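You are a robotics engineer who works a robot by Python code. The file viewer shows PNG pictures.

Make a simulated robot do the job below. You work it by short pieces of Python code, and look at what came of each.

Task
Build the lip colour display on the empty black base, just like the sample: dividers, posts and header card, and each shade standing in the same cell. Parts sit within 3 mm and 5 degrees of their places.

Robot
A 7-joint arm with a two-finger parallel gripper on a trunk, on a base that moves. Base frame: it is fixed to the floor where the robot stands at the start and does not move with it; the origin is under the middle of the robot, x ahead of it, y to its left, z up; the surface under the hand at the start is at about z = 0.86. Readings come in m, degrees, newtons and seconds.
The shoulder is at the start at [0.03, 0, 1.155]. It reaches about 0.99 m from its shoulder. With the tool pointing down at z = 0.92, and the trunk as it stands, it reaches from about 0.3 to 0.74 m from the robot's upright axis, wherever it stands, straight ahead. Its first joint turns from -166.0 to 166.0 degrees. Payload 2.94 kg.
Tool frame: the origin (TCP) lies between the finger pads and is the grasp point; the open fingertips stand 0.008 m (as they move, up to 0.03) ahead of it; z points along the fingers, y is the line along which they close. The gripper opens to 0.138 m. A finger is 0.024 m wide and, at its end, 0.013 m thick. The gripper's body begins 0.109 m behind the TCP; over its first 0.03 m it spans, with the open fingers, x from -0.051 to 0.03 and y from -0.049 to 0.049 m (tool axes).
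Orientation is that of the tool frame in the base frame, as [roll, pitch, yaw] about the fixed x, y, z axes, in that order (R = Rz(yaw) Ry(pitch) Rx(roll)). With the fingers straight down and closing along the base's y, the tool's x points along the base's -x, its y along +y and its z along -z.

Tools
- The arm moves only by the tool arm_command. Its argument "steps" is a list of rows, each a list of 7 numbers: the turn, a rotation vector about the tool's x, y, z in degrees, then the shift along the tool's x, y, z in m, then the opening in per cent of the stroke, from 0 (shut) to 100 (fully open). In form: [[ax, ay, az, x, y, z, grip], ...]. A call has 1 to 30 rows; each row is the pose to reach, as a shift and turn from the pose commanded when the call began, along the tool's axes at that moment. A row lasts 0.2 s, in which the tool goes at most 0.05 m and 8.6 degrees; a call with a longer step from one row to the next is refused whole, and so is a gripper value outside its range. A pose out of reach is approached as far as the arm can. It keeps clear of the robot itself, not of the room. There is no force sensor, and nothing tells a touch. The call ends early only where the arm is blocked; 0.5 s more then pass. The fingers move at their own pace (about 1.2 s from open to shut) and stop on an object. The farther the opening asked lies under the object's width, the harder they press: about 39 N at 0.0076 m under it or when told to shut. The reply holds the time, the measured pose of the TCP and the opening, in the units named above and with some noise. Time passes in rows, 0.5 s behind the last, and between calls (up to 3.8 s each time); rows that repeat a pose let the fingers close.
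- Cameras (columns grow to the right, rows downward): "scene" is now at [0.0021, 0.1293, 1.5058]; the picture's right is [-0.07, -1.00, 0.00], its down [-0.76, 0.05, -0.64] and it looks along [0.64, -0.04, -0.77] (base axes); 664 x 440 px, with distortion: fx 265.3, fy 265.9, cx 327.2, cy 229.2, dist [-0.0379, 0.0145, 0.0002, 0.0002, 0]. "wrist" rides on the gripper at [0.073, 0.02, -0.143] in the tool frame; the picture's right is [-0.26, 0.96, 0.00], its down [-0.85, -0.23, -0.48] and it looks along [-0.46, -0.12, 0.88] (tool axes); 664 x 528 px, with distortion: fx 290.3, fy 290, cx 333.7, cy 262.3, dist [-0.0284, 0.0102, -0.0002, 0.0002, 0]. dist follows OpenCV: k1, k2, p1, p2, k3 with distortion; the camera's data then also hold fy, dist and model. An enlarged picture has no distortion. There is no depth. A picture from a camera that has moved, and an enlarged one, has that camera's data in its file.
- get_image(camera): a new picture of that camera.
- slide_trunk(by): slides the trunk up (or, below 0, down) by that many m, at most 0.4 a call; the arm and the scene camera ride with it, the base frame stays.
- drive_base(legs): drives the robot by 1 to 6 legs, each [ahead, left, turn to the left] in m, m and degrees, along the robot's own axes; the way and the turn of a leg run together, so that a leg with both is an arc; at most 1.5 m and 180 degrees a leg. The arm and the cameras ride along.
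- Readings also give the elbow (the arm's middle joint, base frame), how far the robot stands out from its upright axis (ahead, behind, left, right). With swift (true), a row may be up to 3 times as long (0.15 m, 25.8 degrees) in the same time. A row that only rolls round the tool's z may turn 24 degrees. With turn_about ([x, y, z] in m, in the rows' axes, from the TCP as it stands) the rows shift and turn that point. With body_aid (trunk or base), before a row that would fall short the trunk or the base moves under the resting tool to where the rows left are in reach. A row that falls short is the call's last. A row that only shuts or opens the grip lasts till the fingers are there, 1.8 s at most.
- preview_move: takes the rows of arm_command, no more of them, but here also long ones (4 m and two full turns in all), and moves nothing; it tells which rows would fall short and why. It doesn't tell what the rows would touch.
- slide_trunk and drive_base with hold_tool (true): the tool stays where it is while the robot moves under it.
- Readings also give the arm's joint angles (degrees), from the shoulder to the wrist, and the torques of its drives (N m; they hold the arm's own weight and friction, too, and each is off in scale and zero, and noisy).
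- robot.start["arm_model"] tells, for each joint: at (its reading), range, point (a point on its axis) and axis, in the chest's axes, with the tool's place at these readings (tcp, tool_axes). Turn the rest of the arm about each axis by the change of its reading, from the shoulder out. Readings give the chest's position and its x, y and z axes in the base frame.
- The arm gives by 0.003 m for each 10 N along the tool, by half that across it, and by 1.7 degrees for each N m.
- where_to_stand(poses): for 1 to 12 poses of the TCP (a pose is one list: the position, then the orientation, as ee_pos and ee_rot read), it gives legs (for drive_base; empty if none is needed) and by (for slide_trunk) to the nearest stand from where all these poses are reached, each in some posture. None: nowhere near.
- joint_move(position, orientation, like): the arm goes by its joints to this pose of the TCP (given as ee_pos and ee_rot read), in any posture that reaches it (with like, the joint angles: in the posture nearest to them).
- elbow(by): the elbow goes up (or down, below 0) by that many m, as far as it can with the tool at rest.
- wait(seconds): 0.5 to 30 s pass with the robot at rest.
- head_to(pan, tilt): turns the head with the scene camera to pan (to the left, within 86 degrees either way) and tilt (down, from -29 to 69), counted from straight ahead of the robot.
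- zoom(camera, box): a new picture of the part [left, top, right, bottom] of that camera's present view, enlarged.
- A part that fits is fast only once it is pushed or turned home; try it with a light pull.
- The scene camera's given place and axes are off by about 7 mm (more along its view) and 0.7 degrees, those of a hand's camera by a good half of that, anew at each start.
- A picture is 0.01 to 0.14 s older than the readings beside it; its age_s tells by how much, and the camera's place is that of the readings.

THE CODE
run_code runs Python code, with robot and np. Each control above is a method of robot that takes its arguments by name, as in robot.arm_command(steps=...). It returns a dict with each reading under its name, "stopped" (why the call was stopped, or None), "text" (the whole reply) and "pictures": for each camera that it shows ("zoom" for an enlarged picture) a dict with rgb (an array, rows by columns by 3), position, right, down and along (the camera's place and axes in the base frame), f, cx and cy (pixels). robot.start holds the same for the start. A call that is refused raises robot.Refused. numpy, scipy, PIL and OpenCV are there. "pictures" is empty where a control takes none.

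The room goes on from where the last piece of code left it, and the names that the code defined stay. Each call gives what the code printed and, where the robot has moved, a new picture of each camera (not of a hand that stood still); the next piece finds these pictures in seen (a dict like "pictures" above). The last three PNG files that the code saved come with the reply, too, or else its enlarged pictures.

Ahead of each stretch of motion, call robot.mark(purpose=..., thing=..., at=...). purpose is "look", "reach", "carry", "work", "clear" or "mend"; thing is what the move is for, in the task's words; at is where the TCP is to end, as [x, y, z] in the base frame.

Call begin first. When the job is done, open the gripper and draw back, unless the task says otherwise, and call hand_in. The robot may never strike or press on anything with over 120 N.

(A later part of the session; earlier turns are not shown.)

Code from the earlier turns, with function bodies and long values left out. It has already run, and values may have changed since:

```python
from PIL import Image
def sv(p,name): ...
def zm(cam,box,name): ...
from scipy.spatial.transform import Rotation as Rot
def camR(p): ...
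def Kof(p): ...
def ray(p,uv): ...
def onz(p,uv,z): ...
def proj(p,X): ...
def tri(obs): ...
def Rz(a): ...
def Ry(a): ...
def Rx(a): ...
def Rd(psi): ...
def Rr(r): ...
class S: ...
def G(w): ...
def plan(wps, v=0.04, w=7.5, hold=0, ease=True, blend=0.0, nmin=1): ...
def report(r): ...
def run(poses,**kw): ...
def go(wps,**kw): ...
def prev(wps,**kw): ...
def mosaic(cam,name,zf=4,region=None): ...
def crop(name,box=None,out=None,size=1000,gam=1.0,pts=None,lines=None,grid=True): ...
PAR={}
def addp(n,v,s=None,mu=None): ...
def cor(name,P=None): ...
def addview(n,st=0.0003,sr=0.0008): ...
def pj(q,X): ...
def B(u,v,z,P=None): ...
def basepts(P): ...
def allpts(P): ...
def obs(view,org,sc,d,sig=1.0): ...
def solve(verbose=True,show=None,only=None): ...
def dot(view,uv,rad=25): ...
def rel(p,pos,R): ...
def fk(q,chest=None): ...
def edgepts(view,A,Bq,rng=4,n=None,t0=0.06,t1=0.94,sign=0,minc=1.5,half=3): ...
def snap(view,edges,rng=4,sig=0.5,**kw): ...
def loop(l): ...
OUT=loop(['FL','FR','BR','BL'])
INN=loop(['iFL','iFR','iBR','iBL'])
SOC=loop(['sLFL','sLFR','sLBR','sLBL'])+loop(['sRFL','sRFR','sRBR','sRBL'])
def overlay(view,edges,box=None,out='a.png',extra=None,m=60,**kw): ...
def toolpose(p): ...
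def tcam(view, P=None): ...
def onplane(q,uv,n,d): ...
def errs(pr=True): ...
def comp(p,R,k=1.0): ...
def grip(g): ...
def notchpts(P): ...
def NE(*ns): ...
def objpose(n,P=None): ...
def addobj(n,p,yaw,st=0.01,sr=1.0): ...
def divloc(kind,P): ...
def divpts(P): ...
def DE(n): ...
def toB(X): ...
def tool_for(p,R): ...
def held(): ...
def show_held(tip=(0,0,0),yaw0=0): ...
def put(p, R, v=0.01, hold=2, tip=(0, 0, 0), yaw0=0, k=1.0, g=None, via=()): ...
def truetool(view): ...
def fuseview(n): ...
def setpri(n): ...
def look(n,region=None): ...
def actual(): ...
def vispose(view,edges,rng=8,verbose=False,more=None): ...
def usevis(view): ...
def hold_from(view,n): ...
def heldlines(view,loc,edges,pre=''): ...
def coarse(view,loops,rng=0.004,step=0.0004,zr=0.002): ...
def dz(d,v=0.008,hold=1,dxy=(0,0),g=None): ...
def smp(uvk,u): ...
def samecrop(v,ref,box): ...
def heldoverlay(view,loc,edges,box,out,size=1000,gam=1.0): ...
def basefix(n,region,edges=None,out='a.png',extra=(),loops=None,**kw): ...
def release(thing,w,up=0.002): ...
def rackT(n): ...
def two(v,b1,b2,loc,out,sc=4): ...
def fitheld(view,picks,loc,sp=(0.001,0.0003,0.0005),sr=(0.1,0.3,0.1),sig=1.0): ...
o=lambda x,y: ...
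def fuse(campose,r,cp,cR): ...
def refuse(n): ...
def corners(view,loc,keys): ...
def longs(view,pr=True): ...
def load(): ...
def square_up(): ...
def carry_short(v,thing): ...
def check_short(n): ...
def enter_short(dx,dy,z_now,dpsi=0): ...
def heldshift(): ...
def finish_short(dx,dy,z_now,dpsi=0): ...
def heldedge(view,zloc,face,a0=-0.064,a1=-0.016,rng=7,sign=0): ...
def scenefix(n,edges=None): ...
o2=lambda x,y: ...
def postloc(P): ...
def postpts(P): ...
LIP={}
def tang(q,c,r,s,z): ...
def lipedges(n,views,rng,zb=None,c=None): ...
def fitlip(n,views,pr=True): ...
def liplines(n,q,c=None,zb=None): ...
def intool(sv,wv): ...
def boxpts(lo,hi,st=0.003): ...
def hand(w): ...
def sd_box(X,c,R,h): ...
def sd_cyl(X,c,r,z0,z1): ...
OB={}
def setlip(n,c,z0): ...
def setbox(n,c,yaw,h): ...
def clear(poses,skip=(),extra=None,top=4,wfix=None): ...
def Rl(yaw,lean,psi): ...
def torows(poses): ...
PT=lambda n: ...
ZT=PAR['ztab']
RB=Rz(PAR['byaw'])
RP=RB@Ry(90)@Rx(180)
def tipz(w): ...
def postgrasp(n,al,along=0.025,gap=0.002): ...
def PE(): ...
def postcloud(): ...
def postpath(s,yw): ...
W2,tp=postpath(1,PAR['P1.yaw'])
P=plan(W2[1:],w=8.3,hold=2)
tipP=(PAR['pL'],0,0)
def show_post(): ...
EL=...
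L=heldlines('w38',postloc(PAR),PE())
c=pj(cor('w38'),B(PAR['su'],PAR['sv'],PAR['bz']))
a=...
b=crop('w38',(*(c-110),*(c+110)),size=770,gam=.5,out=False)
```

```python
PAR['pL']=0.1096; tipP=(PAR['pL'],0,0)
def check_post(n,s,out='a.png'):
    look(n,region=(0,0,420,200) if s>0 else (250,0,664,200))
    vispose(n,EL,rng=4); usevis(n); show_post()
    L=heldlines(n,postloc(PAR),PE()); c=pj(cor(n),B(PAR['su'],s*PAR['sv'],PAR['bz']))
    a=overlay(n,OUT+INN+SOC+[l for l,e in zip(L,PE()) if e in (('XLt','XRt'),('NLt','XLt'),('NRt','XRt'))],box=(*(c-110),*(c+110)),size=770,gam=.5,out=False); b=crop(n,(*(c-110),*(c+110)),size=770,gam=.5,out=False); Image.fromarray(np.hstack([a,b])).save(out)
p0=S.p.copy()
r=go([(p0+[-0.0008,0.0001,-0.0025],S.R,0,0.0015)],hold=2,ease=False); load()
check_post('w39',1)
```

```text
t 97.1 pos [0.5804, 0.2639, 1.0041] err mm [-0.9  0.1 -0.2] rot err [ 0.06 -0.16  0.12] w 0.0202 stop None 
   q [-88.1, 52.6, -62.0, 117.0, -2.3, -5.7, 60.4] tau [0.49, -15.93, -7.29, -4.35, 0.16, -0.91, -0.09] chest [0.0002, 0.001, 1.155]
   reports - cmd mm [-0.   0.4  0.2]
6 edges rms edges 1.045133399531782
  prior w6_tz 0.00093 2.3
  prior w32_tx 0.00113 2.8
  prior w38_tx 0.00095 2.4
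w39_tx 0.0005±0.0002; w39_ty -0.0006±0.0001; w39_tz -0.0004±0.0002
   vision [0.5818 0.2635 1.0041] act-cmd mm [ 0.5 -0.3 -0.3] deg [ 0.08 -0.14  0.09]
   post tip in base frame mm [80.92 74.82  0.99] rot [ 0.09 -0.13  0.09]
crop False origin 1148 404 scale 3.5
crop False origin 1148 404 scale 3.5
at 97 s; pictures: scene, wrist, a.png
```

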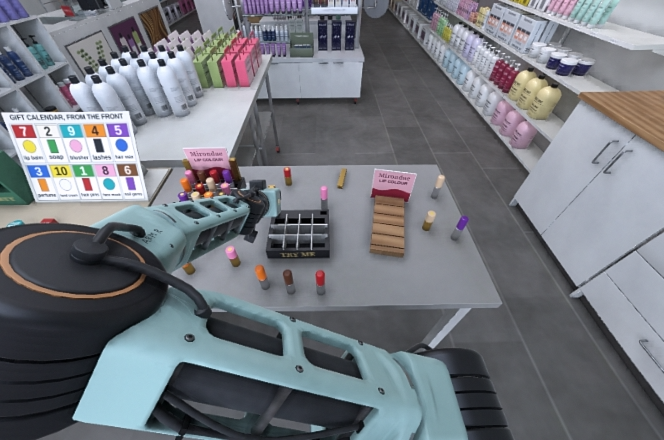

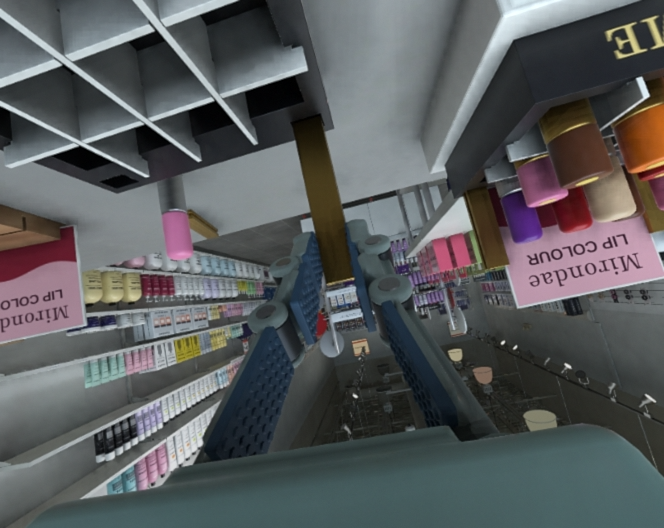

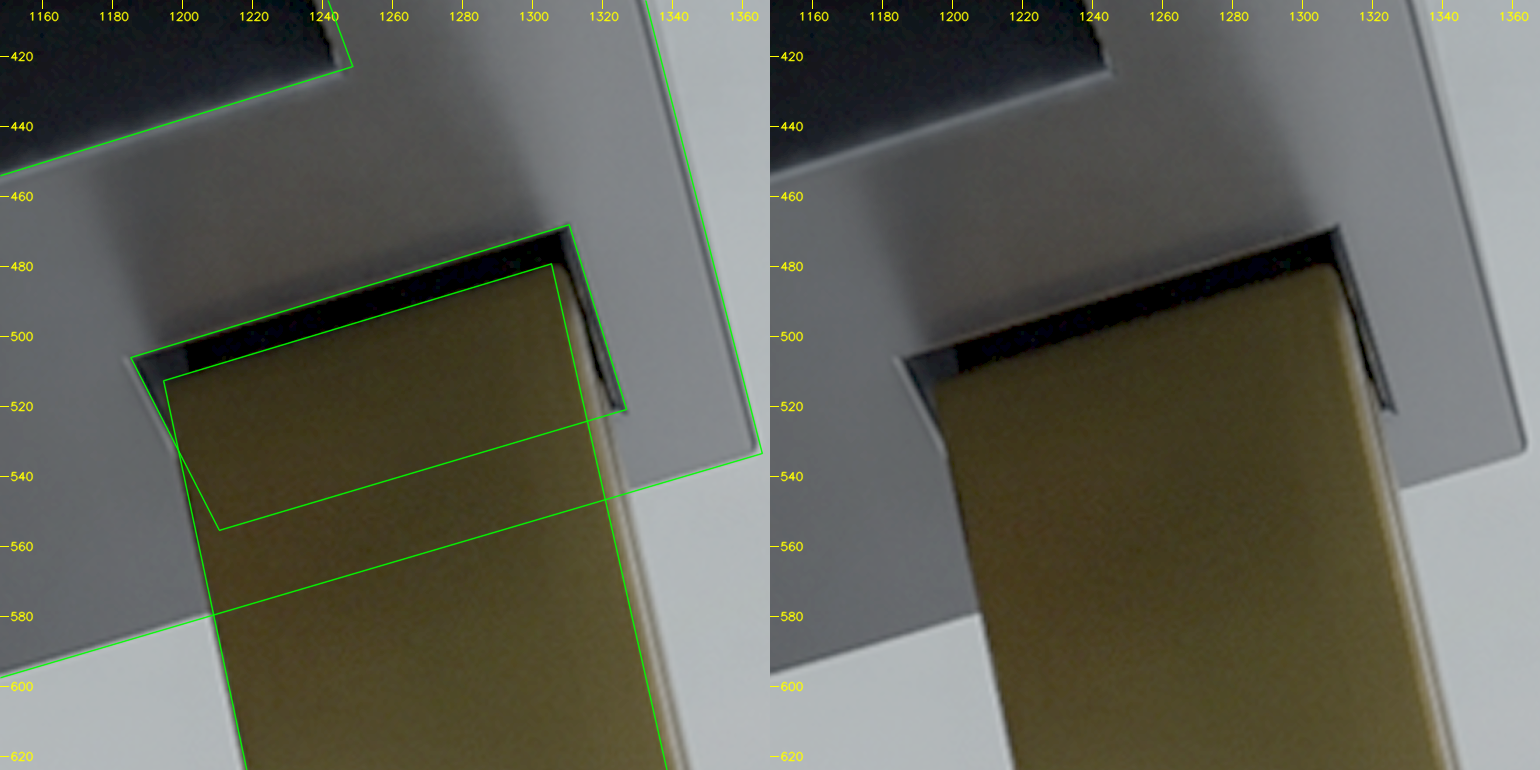

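```python
def sink_post(z_now,dx=0,dy=0):
    p0=S.p.copy()+[dx,dy,0]; zz=lambda z:np.array([0,0,z-z_now])
    r=go([(p0+zz(z_now-0.0003),S.R,0,0.001),(p0+zz(-0.0045),S.R,0,0.002)] if dx or dy else [(p0+zz(-0.0045),S.R,0,0.002)],hold=1,ease=False); e=load()
    if e>2.0: print('CAUGHT'); return
    r=go([(p0+zz(-0.0295),S.R,0,0.005)],hold=2); load()
sink_post(0.001)
check_post('w40',1)
```

```text
t 98.0 pos [0.5807, 0.2634, 1.0032] err mm [-0.6 -0.4  4.4] rot err [ 0.15 -0.56  0.18] w 0.0202 stop None 
   q [-88.3, 53.3, -62.0, 117.1, -1.8, -6.2, 60.7] tau [-0.15, -12.86, -4.05, -2.05, 0.11, -0.19, 0.01] chest [-0.0001, 0.0002, 1.1557]
   reports - cmd mm [-0.   0.2  4.4]
CAUGHT
6 edges rms edges 1.0264100027902494
  prior w6_tz 0.00093 2.3
  prior w32_tx 0.00113 2.8
  prior w38_tx 0.00095 2.4
w40_tx 0.0000±0.0002; w40_ty -0.0006±0.0001; w40_tz -0.0006±0.0002
   vision [0.5813 0.2634 1.0026] act-cmd mm [-0.  -0.4  3.8] deg [ 0.15 -0.56  0.09]
   post tip in base frame mm [81.11 74.91 -0.3 ] rot [ 0.18 -0.55  0.09]
crop False origin 1149 410 scale 3.5
crop False origin 1149 410 scale 3.5
at 98 s; pictures: scene, wrist, a.png
```

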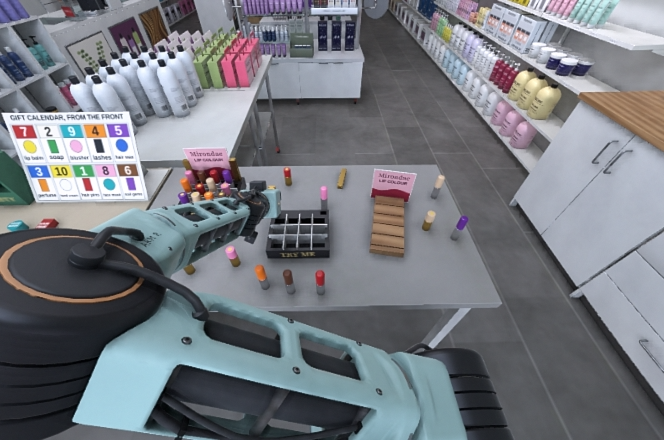

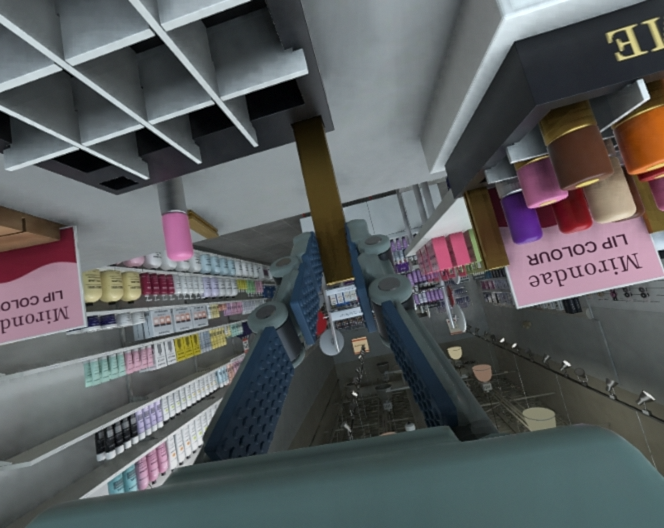

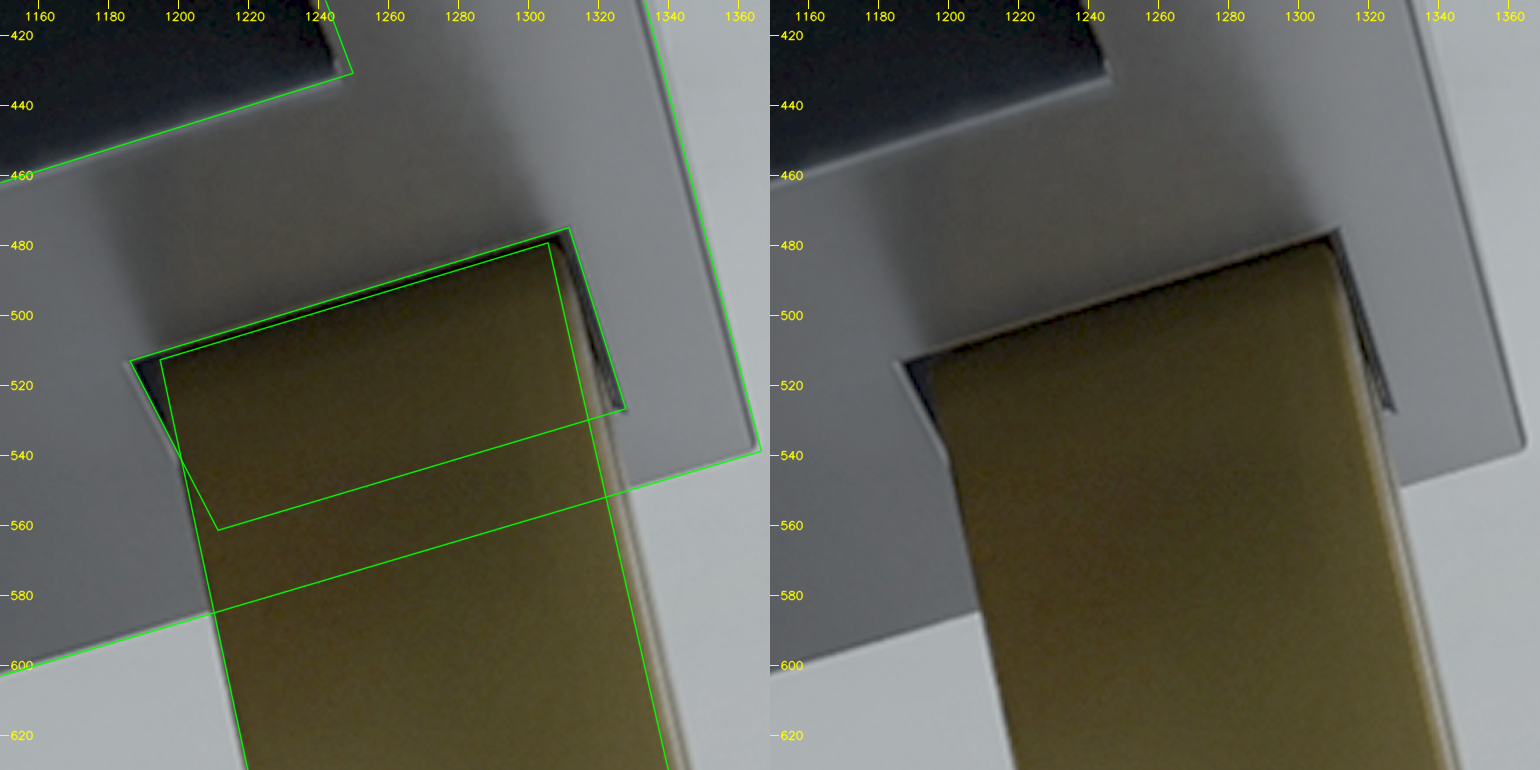

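```python
robot.mark(purpose='mend',thing='post',at=S.p.tolist())
p0=S.p.copy()
r=go([(p0+[-0.0002,-0.0003,0.0054],S.R,0,0.003),(p0+[-0.0003,-0.0006,0.0054],S.R,0,0.001)],hold=1,ease=False); load()
check_post('w41',1)
```

```text
t 99.0 pos [0.5804, 0.2637, 1.0041] err mm [-0.6  0.5 -0.1] rot err [ 0.06 -0.16  0.12] w 0.0202 stop None 
   q [-88.1, 52.6, -61.9, 117.0, -2.2, -5.7, 60.3] tau [0.43, -15.96, -7.22, -4.41, 0.13, -1.05, -0.11] chest [0.0006, -0.0001, 1.1557]
   reports - cmd mm [0.1 0.5 0.2]
6 edges rms edges 1.050288698561553
  prior w6_tz 0.00093 2.3
  prior w32_tx 0.00113 2.8
  prior w38_tx 0.00095 2.4
w41_tx 0.0007±0.0002; w41_ty -0.0002±0.0001; w41_tz -0.0008±0.0002
   vision [0.5818 0.2633 1.0036] act-cmd mm [ 0.8  0.1 -0.6] deg [ 0.07 -0.14  0.07]
   post tip in base frame mm [80.91 74.61  0.51] rot [ 0.08 -0.13  0.07]
crop False origin 1150 406 scale 3.5
crop False origin 1150 406 scale 3.5
at 99 s; pictures: scene, wrist, a.png
```

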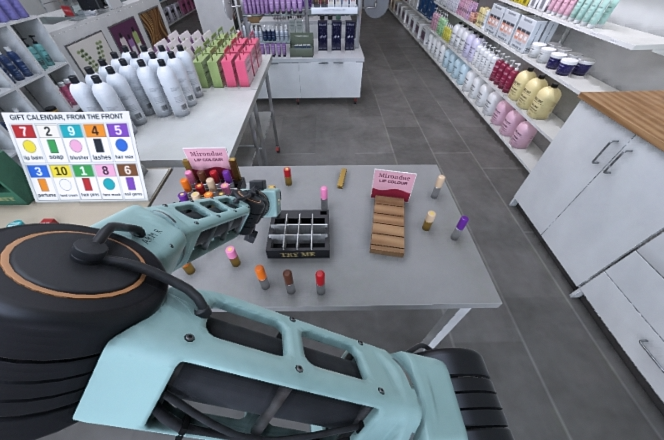

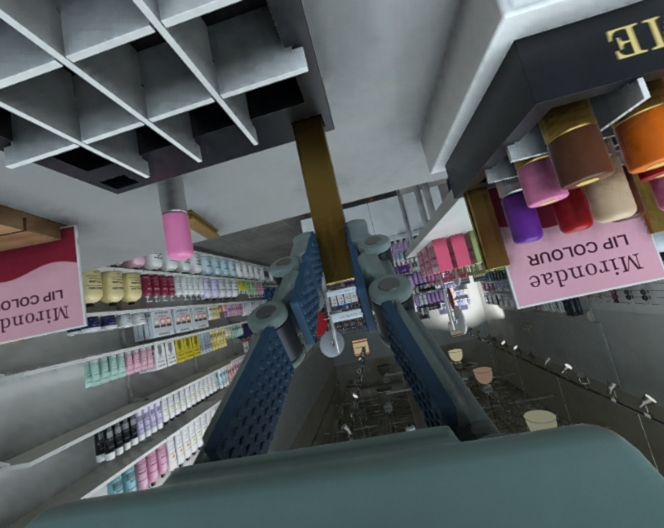

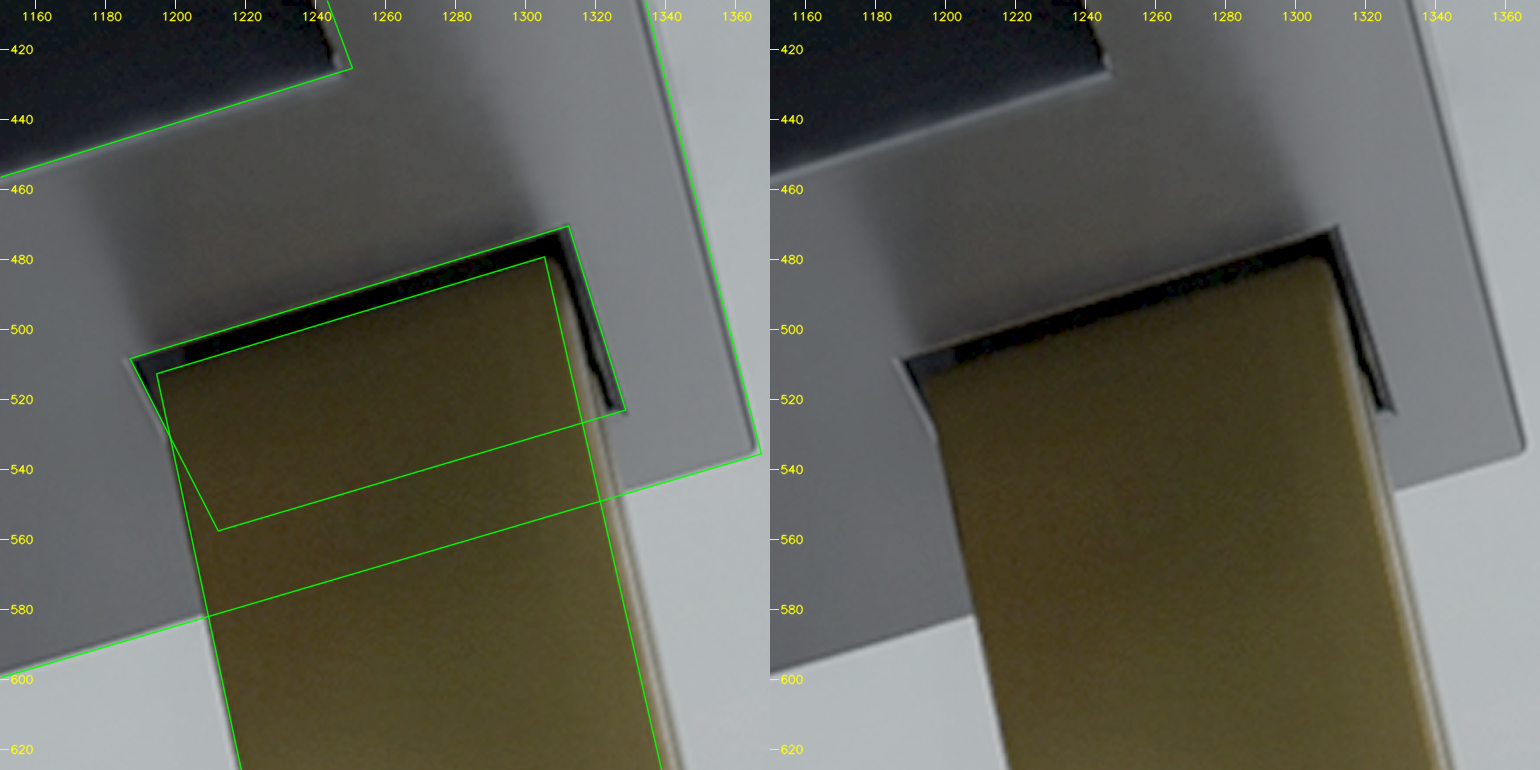

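```python
robot.mark(purpose='carry',thing='post',at=(S.p-[0,0,0.029]).tolist())
sink_post(0.0008,dx=0.0007,dy=0.0)
check_post('w42',1)
```

```text
t 100.0 pos [0.5828, 0.264, 0.9992] err mm [1.1 0.8 0.3] rot err [-0.01 -0.35  0.14] w 0.0202 stop None 
   q [-87.8, 53.3, -61.5, 116.9, -1.8, -6.2, 60.5] tau [-0.1, -15.57, -7.43, -3.83, 0.24, -0.98, -0.04] chest [0.0006, 0.0001, 1.1557]
   reports - cmd mm [0.7 1.  0.5]
t 101.9 pos [0.5815, 0.2624, 0.9752] err mm [-0.2 -0.8  1.3] rot err [ 0.05 -0.36  0.12] w 0.0202 stop None 
   q [-86.9, 56.8, -60.0, 116.9, 0.1, -8.6, 61.5] tau [0.19, -15.48, -6.19, -2.88, 0.14, -0.68, -0.05] chest [0.0003, -0.0001, 1.1558]
   reports - cmd mm [ 1.1 -0.2  1.3]
5 edges rms edges 0.856689624111525
  prior w6_tz 0.00093 2.3
  prior w32_tx 0.00113 2.8
  prior w38_tx 0.00095 2.4
w42_tx -0.0005±0.0009; w42_ty -0.0002±0.0001; w42_tz 0.0003±0.0005
   vision [0.5819 0.2629 0.9751] act-cmd mm [ 0.2 -0.3  1.2] deg [ 0.05 -0.3   0.03]
   post tip in base frame mm [ 81.33  74.18 -27.92] rot [ 0.07 -0.3   0.03]
crop False origin 1186 558 scale 3.5
crop False origin 1186 558 scale 3.5
at 102 s; pictures: scene, wrist, a.png
```

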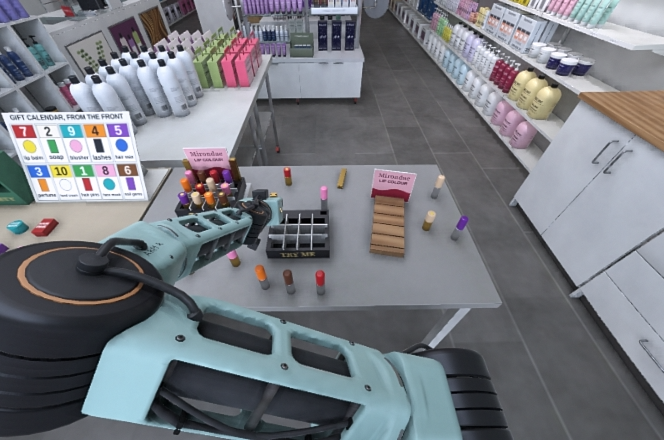

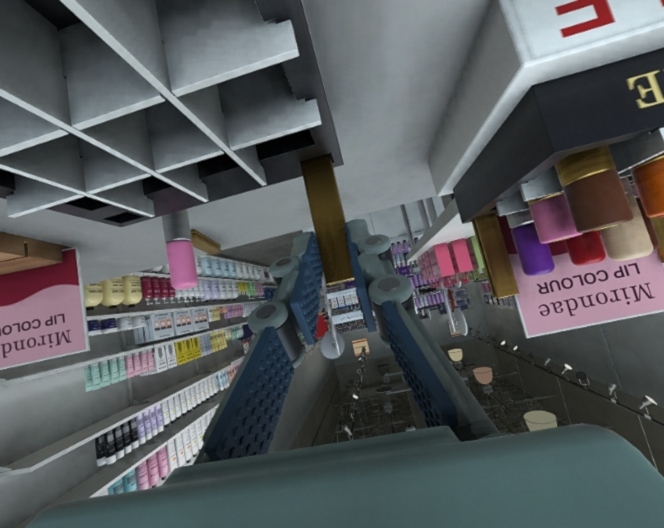

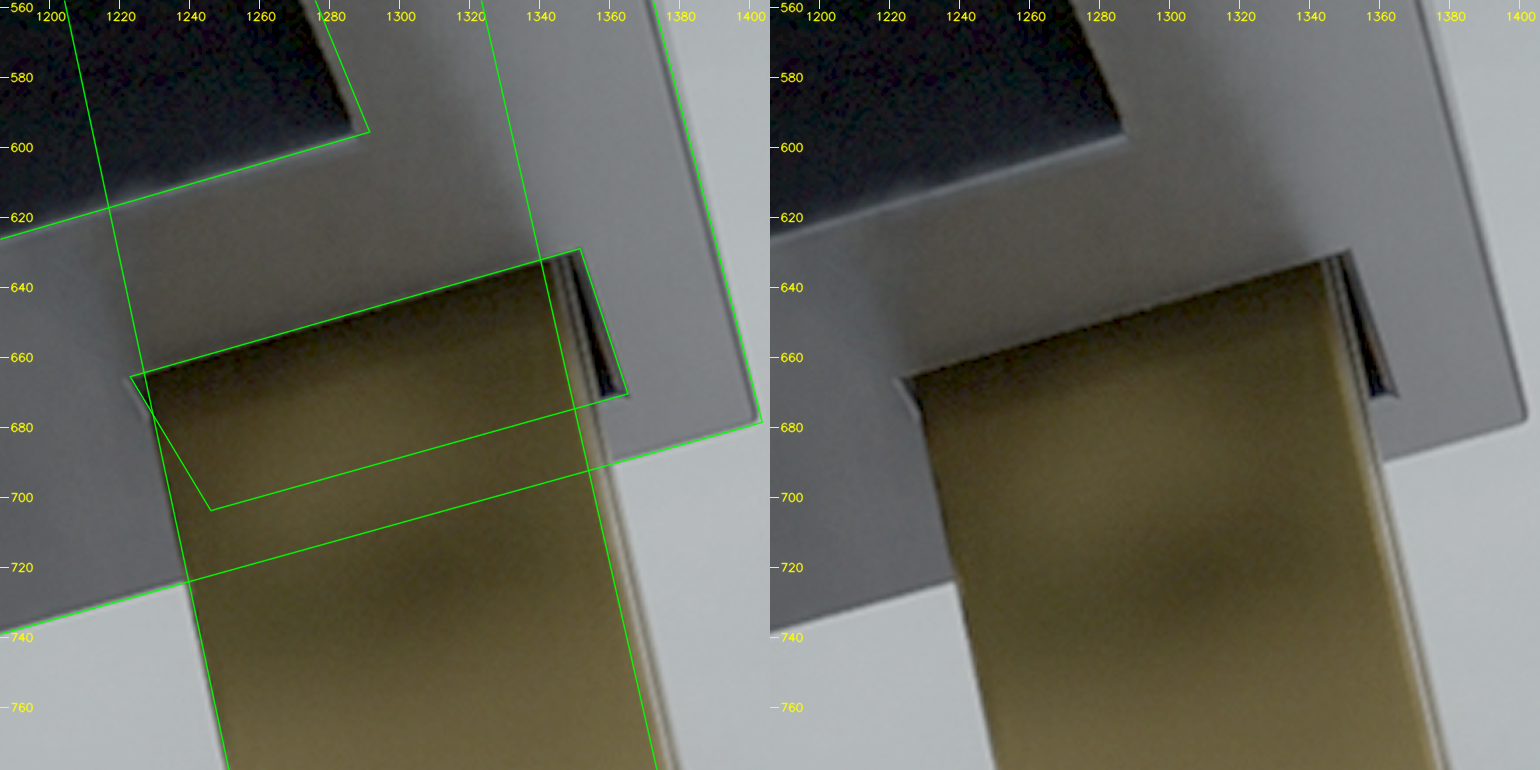

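```python
def refreshOB():
    bz=PAR['bz']; by_=PAR['byaw']; OB['table']=lambda X:X[:,2]-ZT
    setbox('base',B(0.014,0,bz-0.02),by_,(0.082,0.092,0.02))
    for i,u in enumerate((-.02,.02)): setbox('L%d'%i,B(u,0,bz+0.006),by_,(0.002,0.087,0.0065))
    for i,v in enumerate((-.04,0,.04)): setbox('S%d'%i,B(0,v,bz+0.006),by_,(0.067,0.002,0.0065))
refreshOB()
for n in LIP: setlip(n,LIP[n],ZT)
setbox('postL',B(PAR['su'],PAR['sv'],PAR['bz']+0.041),PAR['byaw'],(0.007,0.010,0.041))
pg,Rg=postgrasp('P2',35,gap=0.0018); yw=PAR['P2.yaw']; g=G(0.034); p0=S.p.copy(); by=PAR['byaw']
W1=[(p0+[-0.012,0,0.03],S.R,g,0.02),(p0+[-0.01,-0.005,0.06],Rl(by,53,8),g,0.03),((0.67,0.16,1.045),Rl(-8,44,85),g),(pg+[-0.01,0.008,0.085],Rl(yw,35,165),g),(pg+[0,0,0.04],Rg,g,0.02)]
P=plan(W1,w=8.3,hold=2); print(len(P)); clear(P,wfix=0.034,top=6); clear([(pg,Rg,g)],skip=['table'])
print(robot.preview_move(steps=torows(P[::2]+[(pg,Rg,g)]))['text'])
robot.mark(purpose='clear',thing='post',at=(p0+[-0.012,0,0.03]).tolist())
go([(S.p+[0,0,0.001],S.R,g)],nmin=2,ease=False)
robot.mark(purpose='reach',thing='second post',at=pg.tolist())
r=go(W1,w=8.3,hold=2); errs(); print(r['elbow'])
look('w43',region=(100,40,560,400)); overlay('w43',PT('P2'),box=(0,0,1880,1460),size=1200,out='a.png')
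mosaic('scene','s43',zf=6,region=(245,170,355,263)); crop('s43',out='c.png',size=1100,gam=.8);
```

```text
27
clear mm: [(('fingers', 'postL'), 6.3, 1), (('cam', 'orangeS'), 33.4, 0), (('fingers', 'pinkS'), 35.8, 15), (('fingers', 'S2'), 39.3, 0), (('fingers', 'table'), 42.1, 24), (('box', 'pinkS'), 50.3, 24)]
clear mm: [(('box', 'pinkS'), 10.4, 0), (('body', 'pinkS'), 26.1, 0), (('fingers', 'pinkS'), 45.0, 0), (('wrist', 'pinkS'), 66.0, 0)]
every row is in reach
t 102.7 pos [0.5816, 0.2634, 0.9754] err mm [-0.1  0.2  0.5] rot err [ 0.05 -0.26  0.02] w 0.0339 stop None 
   q [-86.9, 56.7, -59.9, 116.8, 0.1, -8.3, 61.5] tau [0.17, -16.42, -7.5, -3.76, 0.15, -0.81, -0.11] chest [0.0005, -0.0001, 1.1557]
t 108.2 pos [0.7718, 0.039, 0.933] err mm [-0.4 -1.  -0.2] rot err [ 0.05 -0.12 -0.06] w 0.0339 stop None 
   q [2.2, 52.8, 16.3, 77.5, -58.5, 28.0, -113.1] tau [-0.24, -24.09, 2.5, -7.2, -0.5, -0.67, -0.03] chest [0.0005, 0.0, 1.1558]
   actual [0.7725 0.0401 0.9332] rot vs down [ -0.1   35.1  164.65] act-cmd mm [ 0.3  0.  -0. ] deg [ 0.06 -0.12 -0.01]
[0.3383, -0.0032, 1.3477]
crop a.png origin 0 0 scale 0.6383
crop c.png origin 0 0 scale 1.6492
at 108 s; pictures: scene, wrist, a.png, c.png
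```

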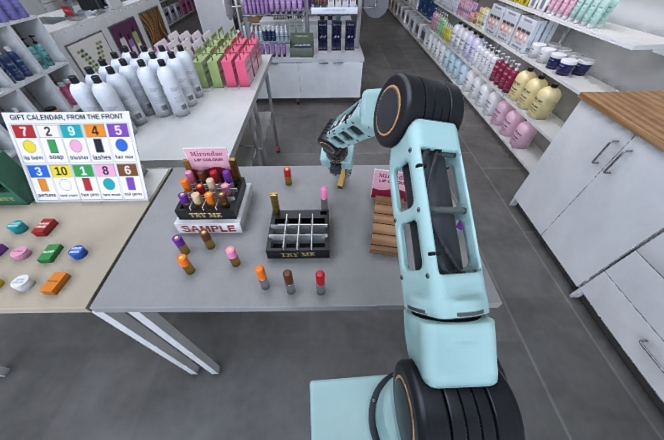

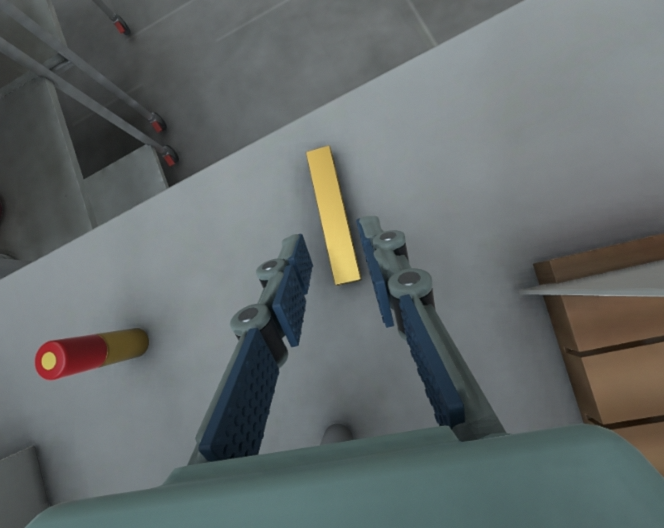

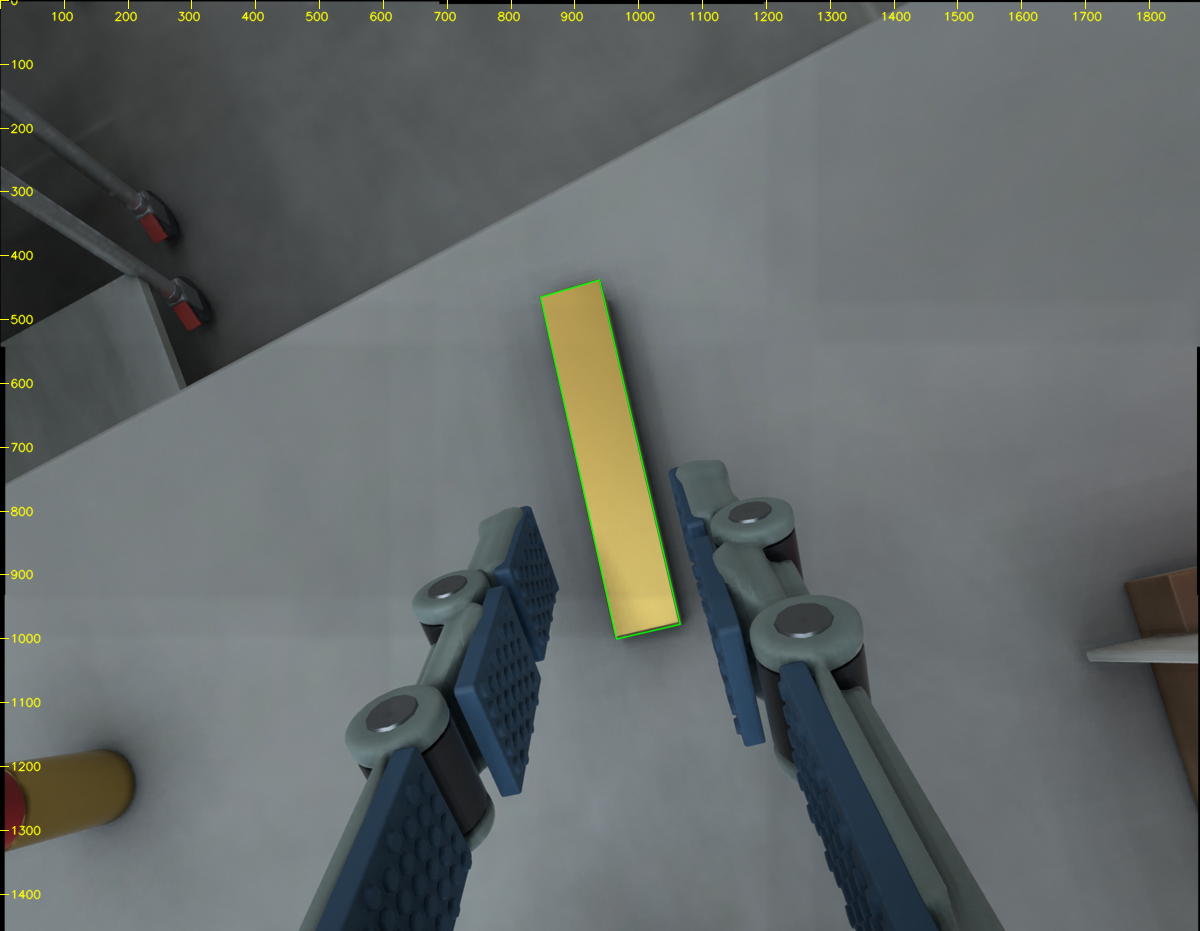

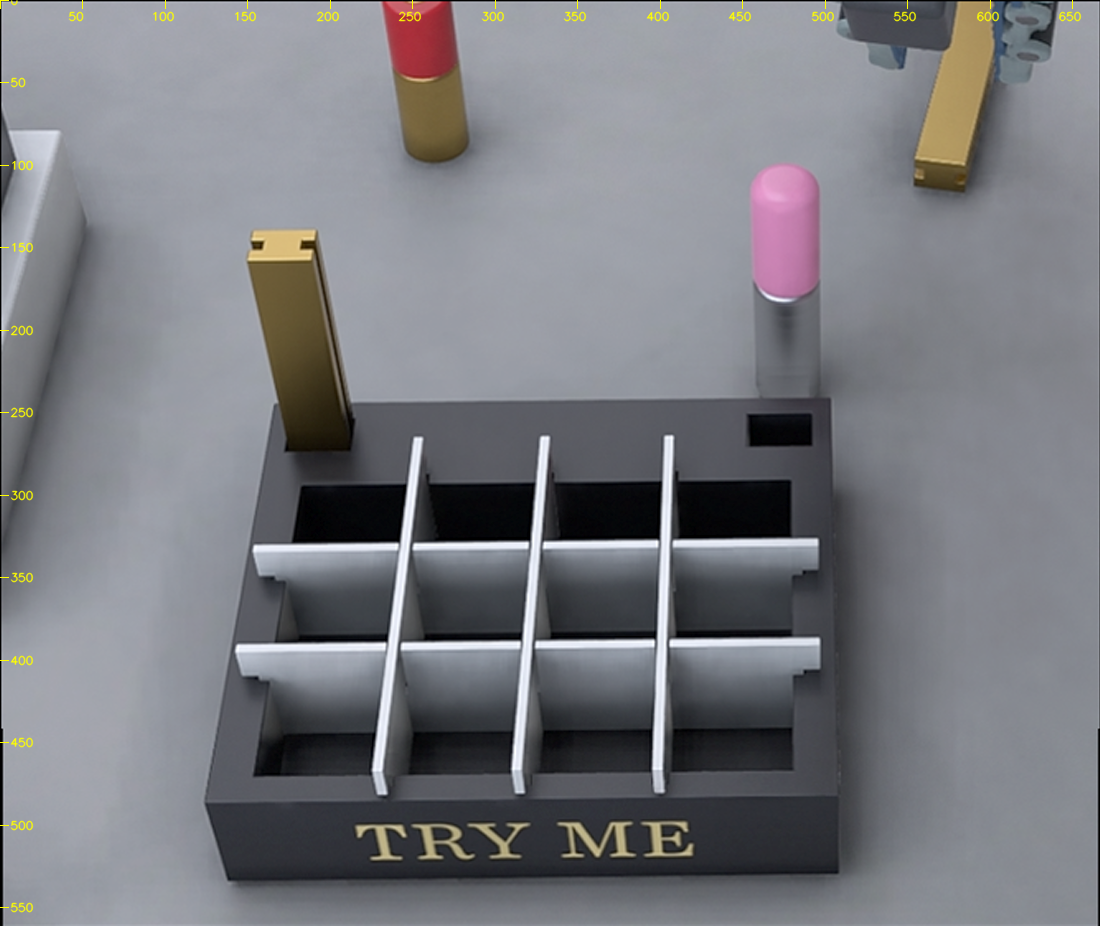

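```python
snap('w43',PT('P2'),rng=5); solve(False,only=lambda n:n.startswith('w43_') or n.startswith('P2.')); print([round(PAR[k],4) for k in ('P2.x','P2.y','P2.yaw')])
usevis('w43')
pg,Rg=postgrasp('P2',35,gap=0.0018); p,R=comp(pg,Rg,0.7)
r=go([(p,R,S.g)],v=0.012,hold=2); errs()
look('w44',region=(250,80,420,340))
for rng in (7,3): snap('w44',PT('P2'),rng=rng); solve(False,only=lambda n:n.startswith('w44_'))
usevis('w44'); HP1=(S.hp.copy(),S.hR.copy()); S.hp=S.aR.T@(np.array([PAR['P2.x'],PAR['P2.y'],ZT+PAR['pT']])-S.ap); S.hR=S.aR.T@Rz(PAR['P2.yaw']); print(S.hp, S.ap+S.aR@[-0.012,0,0.030])
heldoverlay('w44',postloc(PAR),PE(),None,'a.png',1100);
```

```text
w43 snapped ['P2NLt-P2NRt', 'P2NRt-P2XRt', 'P2XRt-P2XLt', 'P2XLt-P2NLt']
[np.float64(0.7648), np.float64(0.0421), np.float64(-15.3558)]
   vision [0.7716 0.04   0.9345] act-cmd mm [-0.6 -0.1  1.2] deg [ 0.04 -0.14  0.  ]
t 109.7 pos [0.7718, 0.0397, 0.8934] err mm [-0.9 -0.4  1.1] rot err [ 0.08 -0.21  0.02] w 0.0339 stop None 
   q [0.0, 56.6, 12.6, 76.9, -61.3, 24.4, -108.5] tau [0.23, -25.05, 2.44, -6.91, -0.36, -0.47, -0.1] chest [0.0005, 0.0, 1.1558]
   actual [0.7729 0.0401 0.893 ] rot vs down [ -0.13  35.11 164.59] act-cmd mm [ 0.2 -0.   0.7] deg [ 0.1  -0.23  0.02]
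w44 snapped ['P2NLt-P2NRt', 'P2NRt-P2XRt', 'P2XRt-P2XLt', 'P2XLt-P2NLt']
w44 snapped ['P2NLt-P2NRt', 'P2NRt-P2XRt', 'P2XRt-P2XLt', 'P2XLt-P2NLt']
   vision [0.7722 0.04   0.8936] act-cmd mm [-0.5 -0.1  1.2] deg [ 0.09 -0.25  0.04]
[-0.0218 -0.0001  0.0176] [0.7794 0.038  0.8621]
crop a.png origin 0 0 scale 1.0486
at 110 s; pictures: scene, wrist, a.png
```

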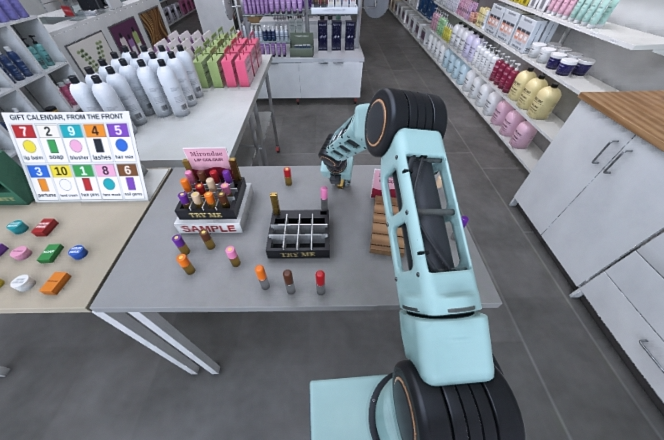

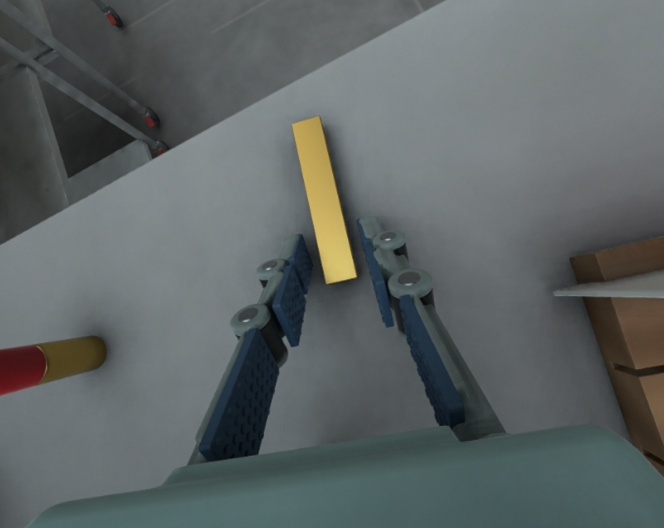

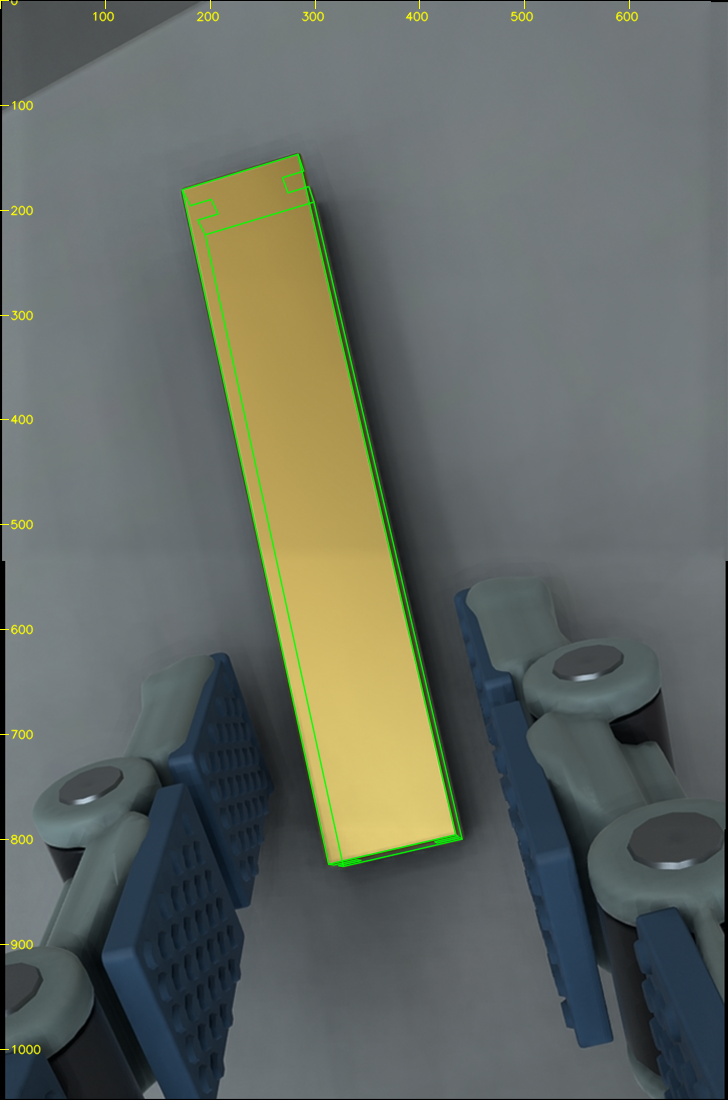

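```python
grip(0)
look('w45',region=(250,80,420,340))
heldoverlay('w45',postloc(PAR),PE(),None,'a.png',1100)
tp,tR=tool_for(B(0.0812,-0.0752,PAR['bz']+0.003+PAR['pL']),RP); p0=S.p.copy(); by=PAR['byaw']; yw=PAR['P2.yaw']
W2=[(p0+[0,0,0.03],S.R,0,0.015),(p0+[0,0,0.085],S.R,0,0.03),((0.725,0.04,1.035),Rl(-12,39,140),0),((0.65,0.05,1.06),Rl(-9,45,85),0),(tp+[0,-0.005,0.033],Rl(by,53,15),0),(tp+[0,0,0.015],tR,0,0.015),(tp,tR,0,0.007)]
P=plan(W2,w=8.3,hold=2); print(len(P)); clear(P[3:],extra=postcloud(),wfix=0.02,top=6)
print(robot.preview_move(steps=torows(P[::2]))['text'])
```

```text
t 110.5 pos [0.7718, 0.0397, 0.8935] err mm [-0.9 -0.4  1.2] rot err [ 0.08 -0.21  0.02] w 0.02 stop None 
   q [0.0, 56.6, 12.6, 77.0, -61.3, 24.4, -108.5] tau [0.21, -24.63, 2.28, -6.81, -0.42, -0.5, -0.07] chest [0.0005, 0.0, 1.1558]
crop a.png origin 0 0 scale 1.0486
31
clear mm: [(('held', 'base'), 2.6, 25), (('held', 'S0'), 24.3, 23), (('held', 'card'), 30.3, 11), (('held', 'pinkS'), 42.5, 18), (('held', 'table'), 44.1, 25), (('held', 'L1'), 52.1, 21)]
every row is in reach
at 111 s; pictures: scene, wrist, a.png
```

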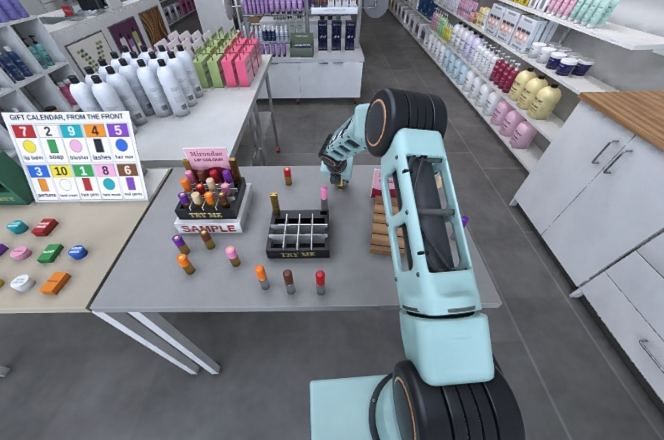

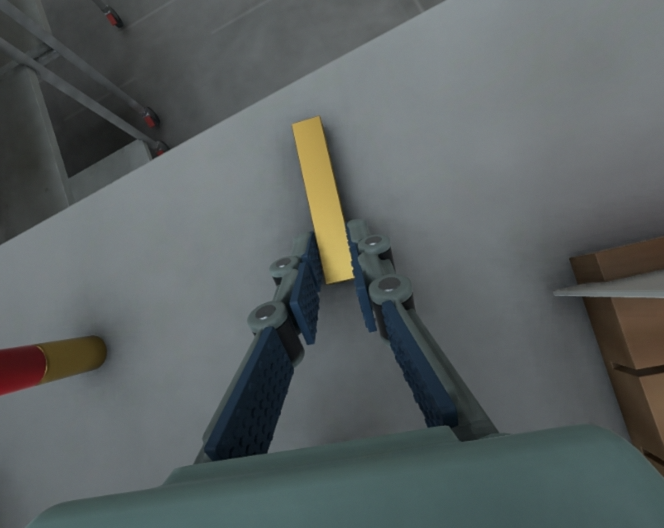

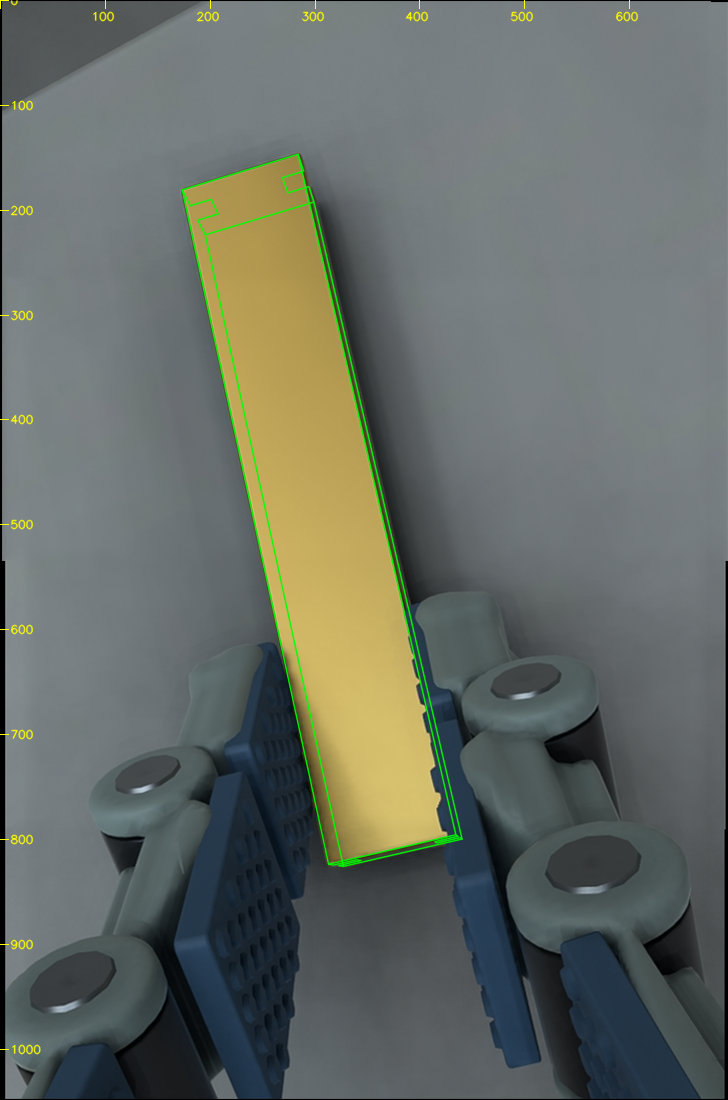

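```python
robot.mark(purpose='carry',thing='second post',at=(tp-[0,0,0.031]).tolist())
r=run(P[:30]); errs(); print(r['elbow'])
EL=[('BL','FL'),('BR','BL'),('iBR','iBL'),('iFR','iBR'),('sLFL','sLFR'),('sRFL','sRFR'),('sRBL','sRFL'),('sRFR','sRBR'),('FR','BR')]
r=robot.wait(seconds=0.5); S.last=r
check_post('w46',-1)
overlay('w46',OUT+INN+SOC,size=1300,box=(0,0,1700,830),gam=.7,out='b.png');
```

```text
t 116.7 pos [0.5745, 0.1133, 1.0063] err mm [ 1.  -0.6  0. ] rot err [0.05 0.16 0.03] w 0.02 stop None 
   q [-65.9, 34.2, -50.5, 133.0, 6.5, -24.9, 28.6] tau [0.29, -13.66, -3.82, -5.02, 0.31, -1.54, -0.08] chest [0.0006, 0.0, 1.1558]
   actual [0.574  0.1136 1.0064] rot vs down [  0.07 -54.69  -3.4 ] act-cmd mm [ 0.5 -0.2  0.1] deg [0.09 0.17 0.09]
[0.1434, 0.1905, 1.4407]
6 edges rms edges 0.7409061389920499
  prior w6_tz 0.00093 2.3
  prior w32_tx 0.00113 2.8
  prior w38_tx 0.00095 2.4
  prior w43_tx -0.00086 -2.2
  prior w43_tz 0.00125 3.1
w46_tx 0.0008±0.0005; w46_ty 0.0006±0.0001; w46_tz -0.0010±0.0004
   vision [0.5749 0.1142 1.0055] act-cmd mm [ 1.3  0.4 -0.8] deg [0.08 0.11 0.11]
   post tip in base frame mm [ 82.3  -74.57   2.18] rot [0.07 0.11 0.11]
crop False origin 127 393 scale 3.5
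crop False origin 127 393 scale 3.5
crop b.png origin 0 0 scale 0.7647
at 117 s; pictures: scene, wrist, a.png, b.png
```

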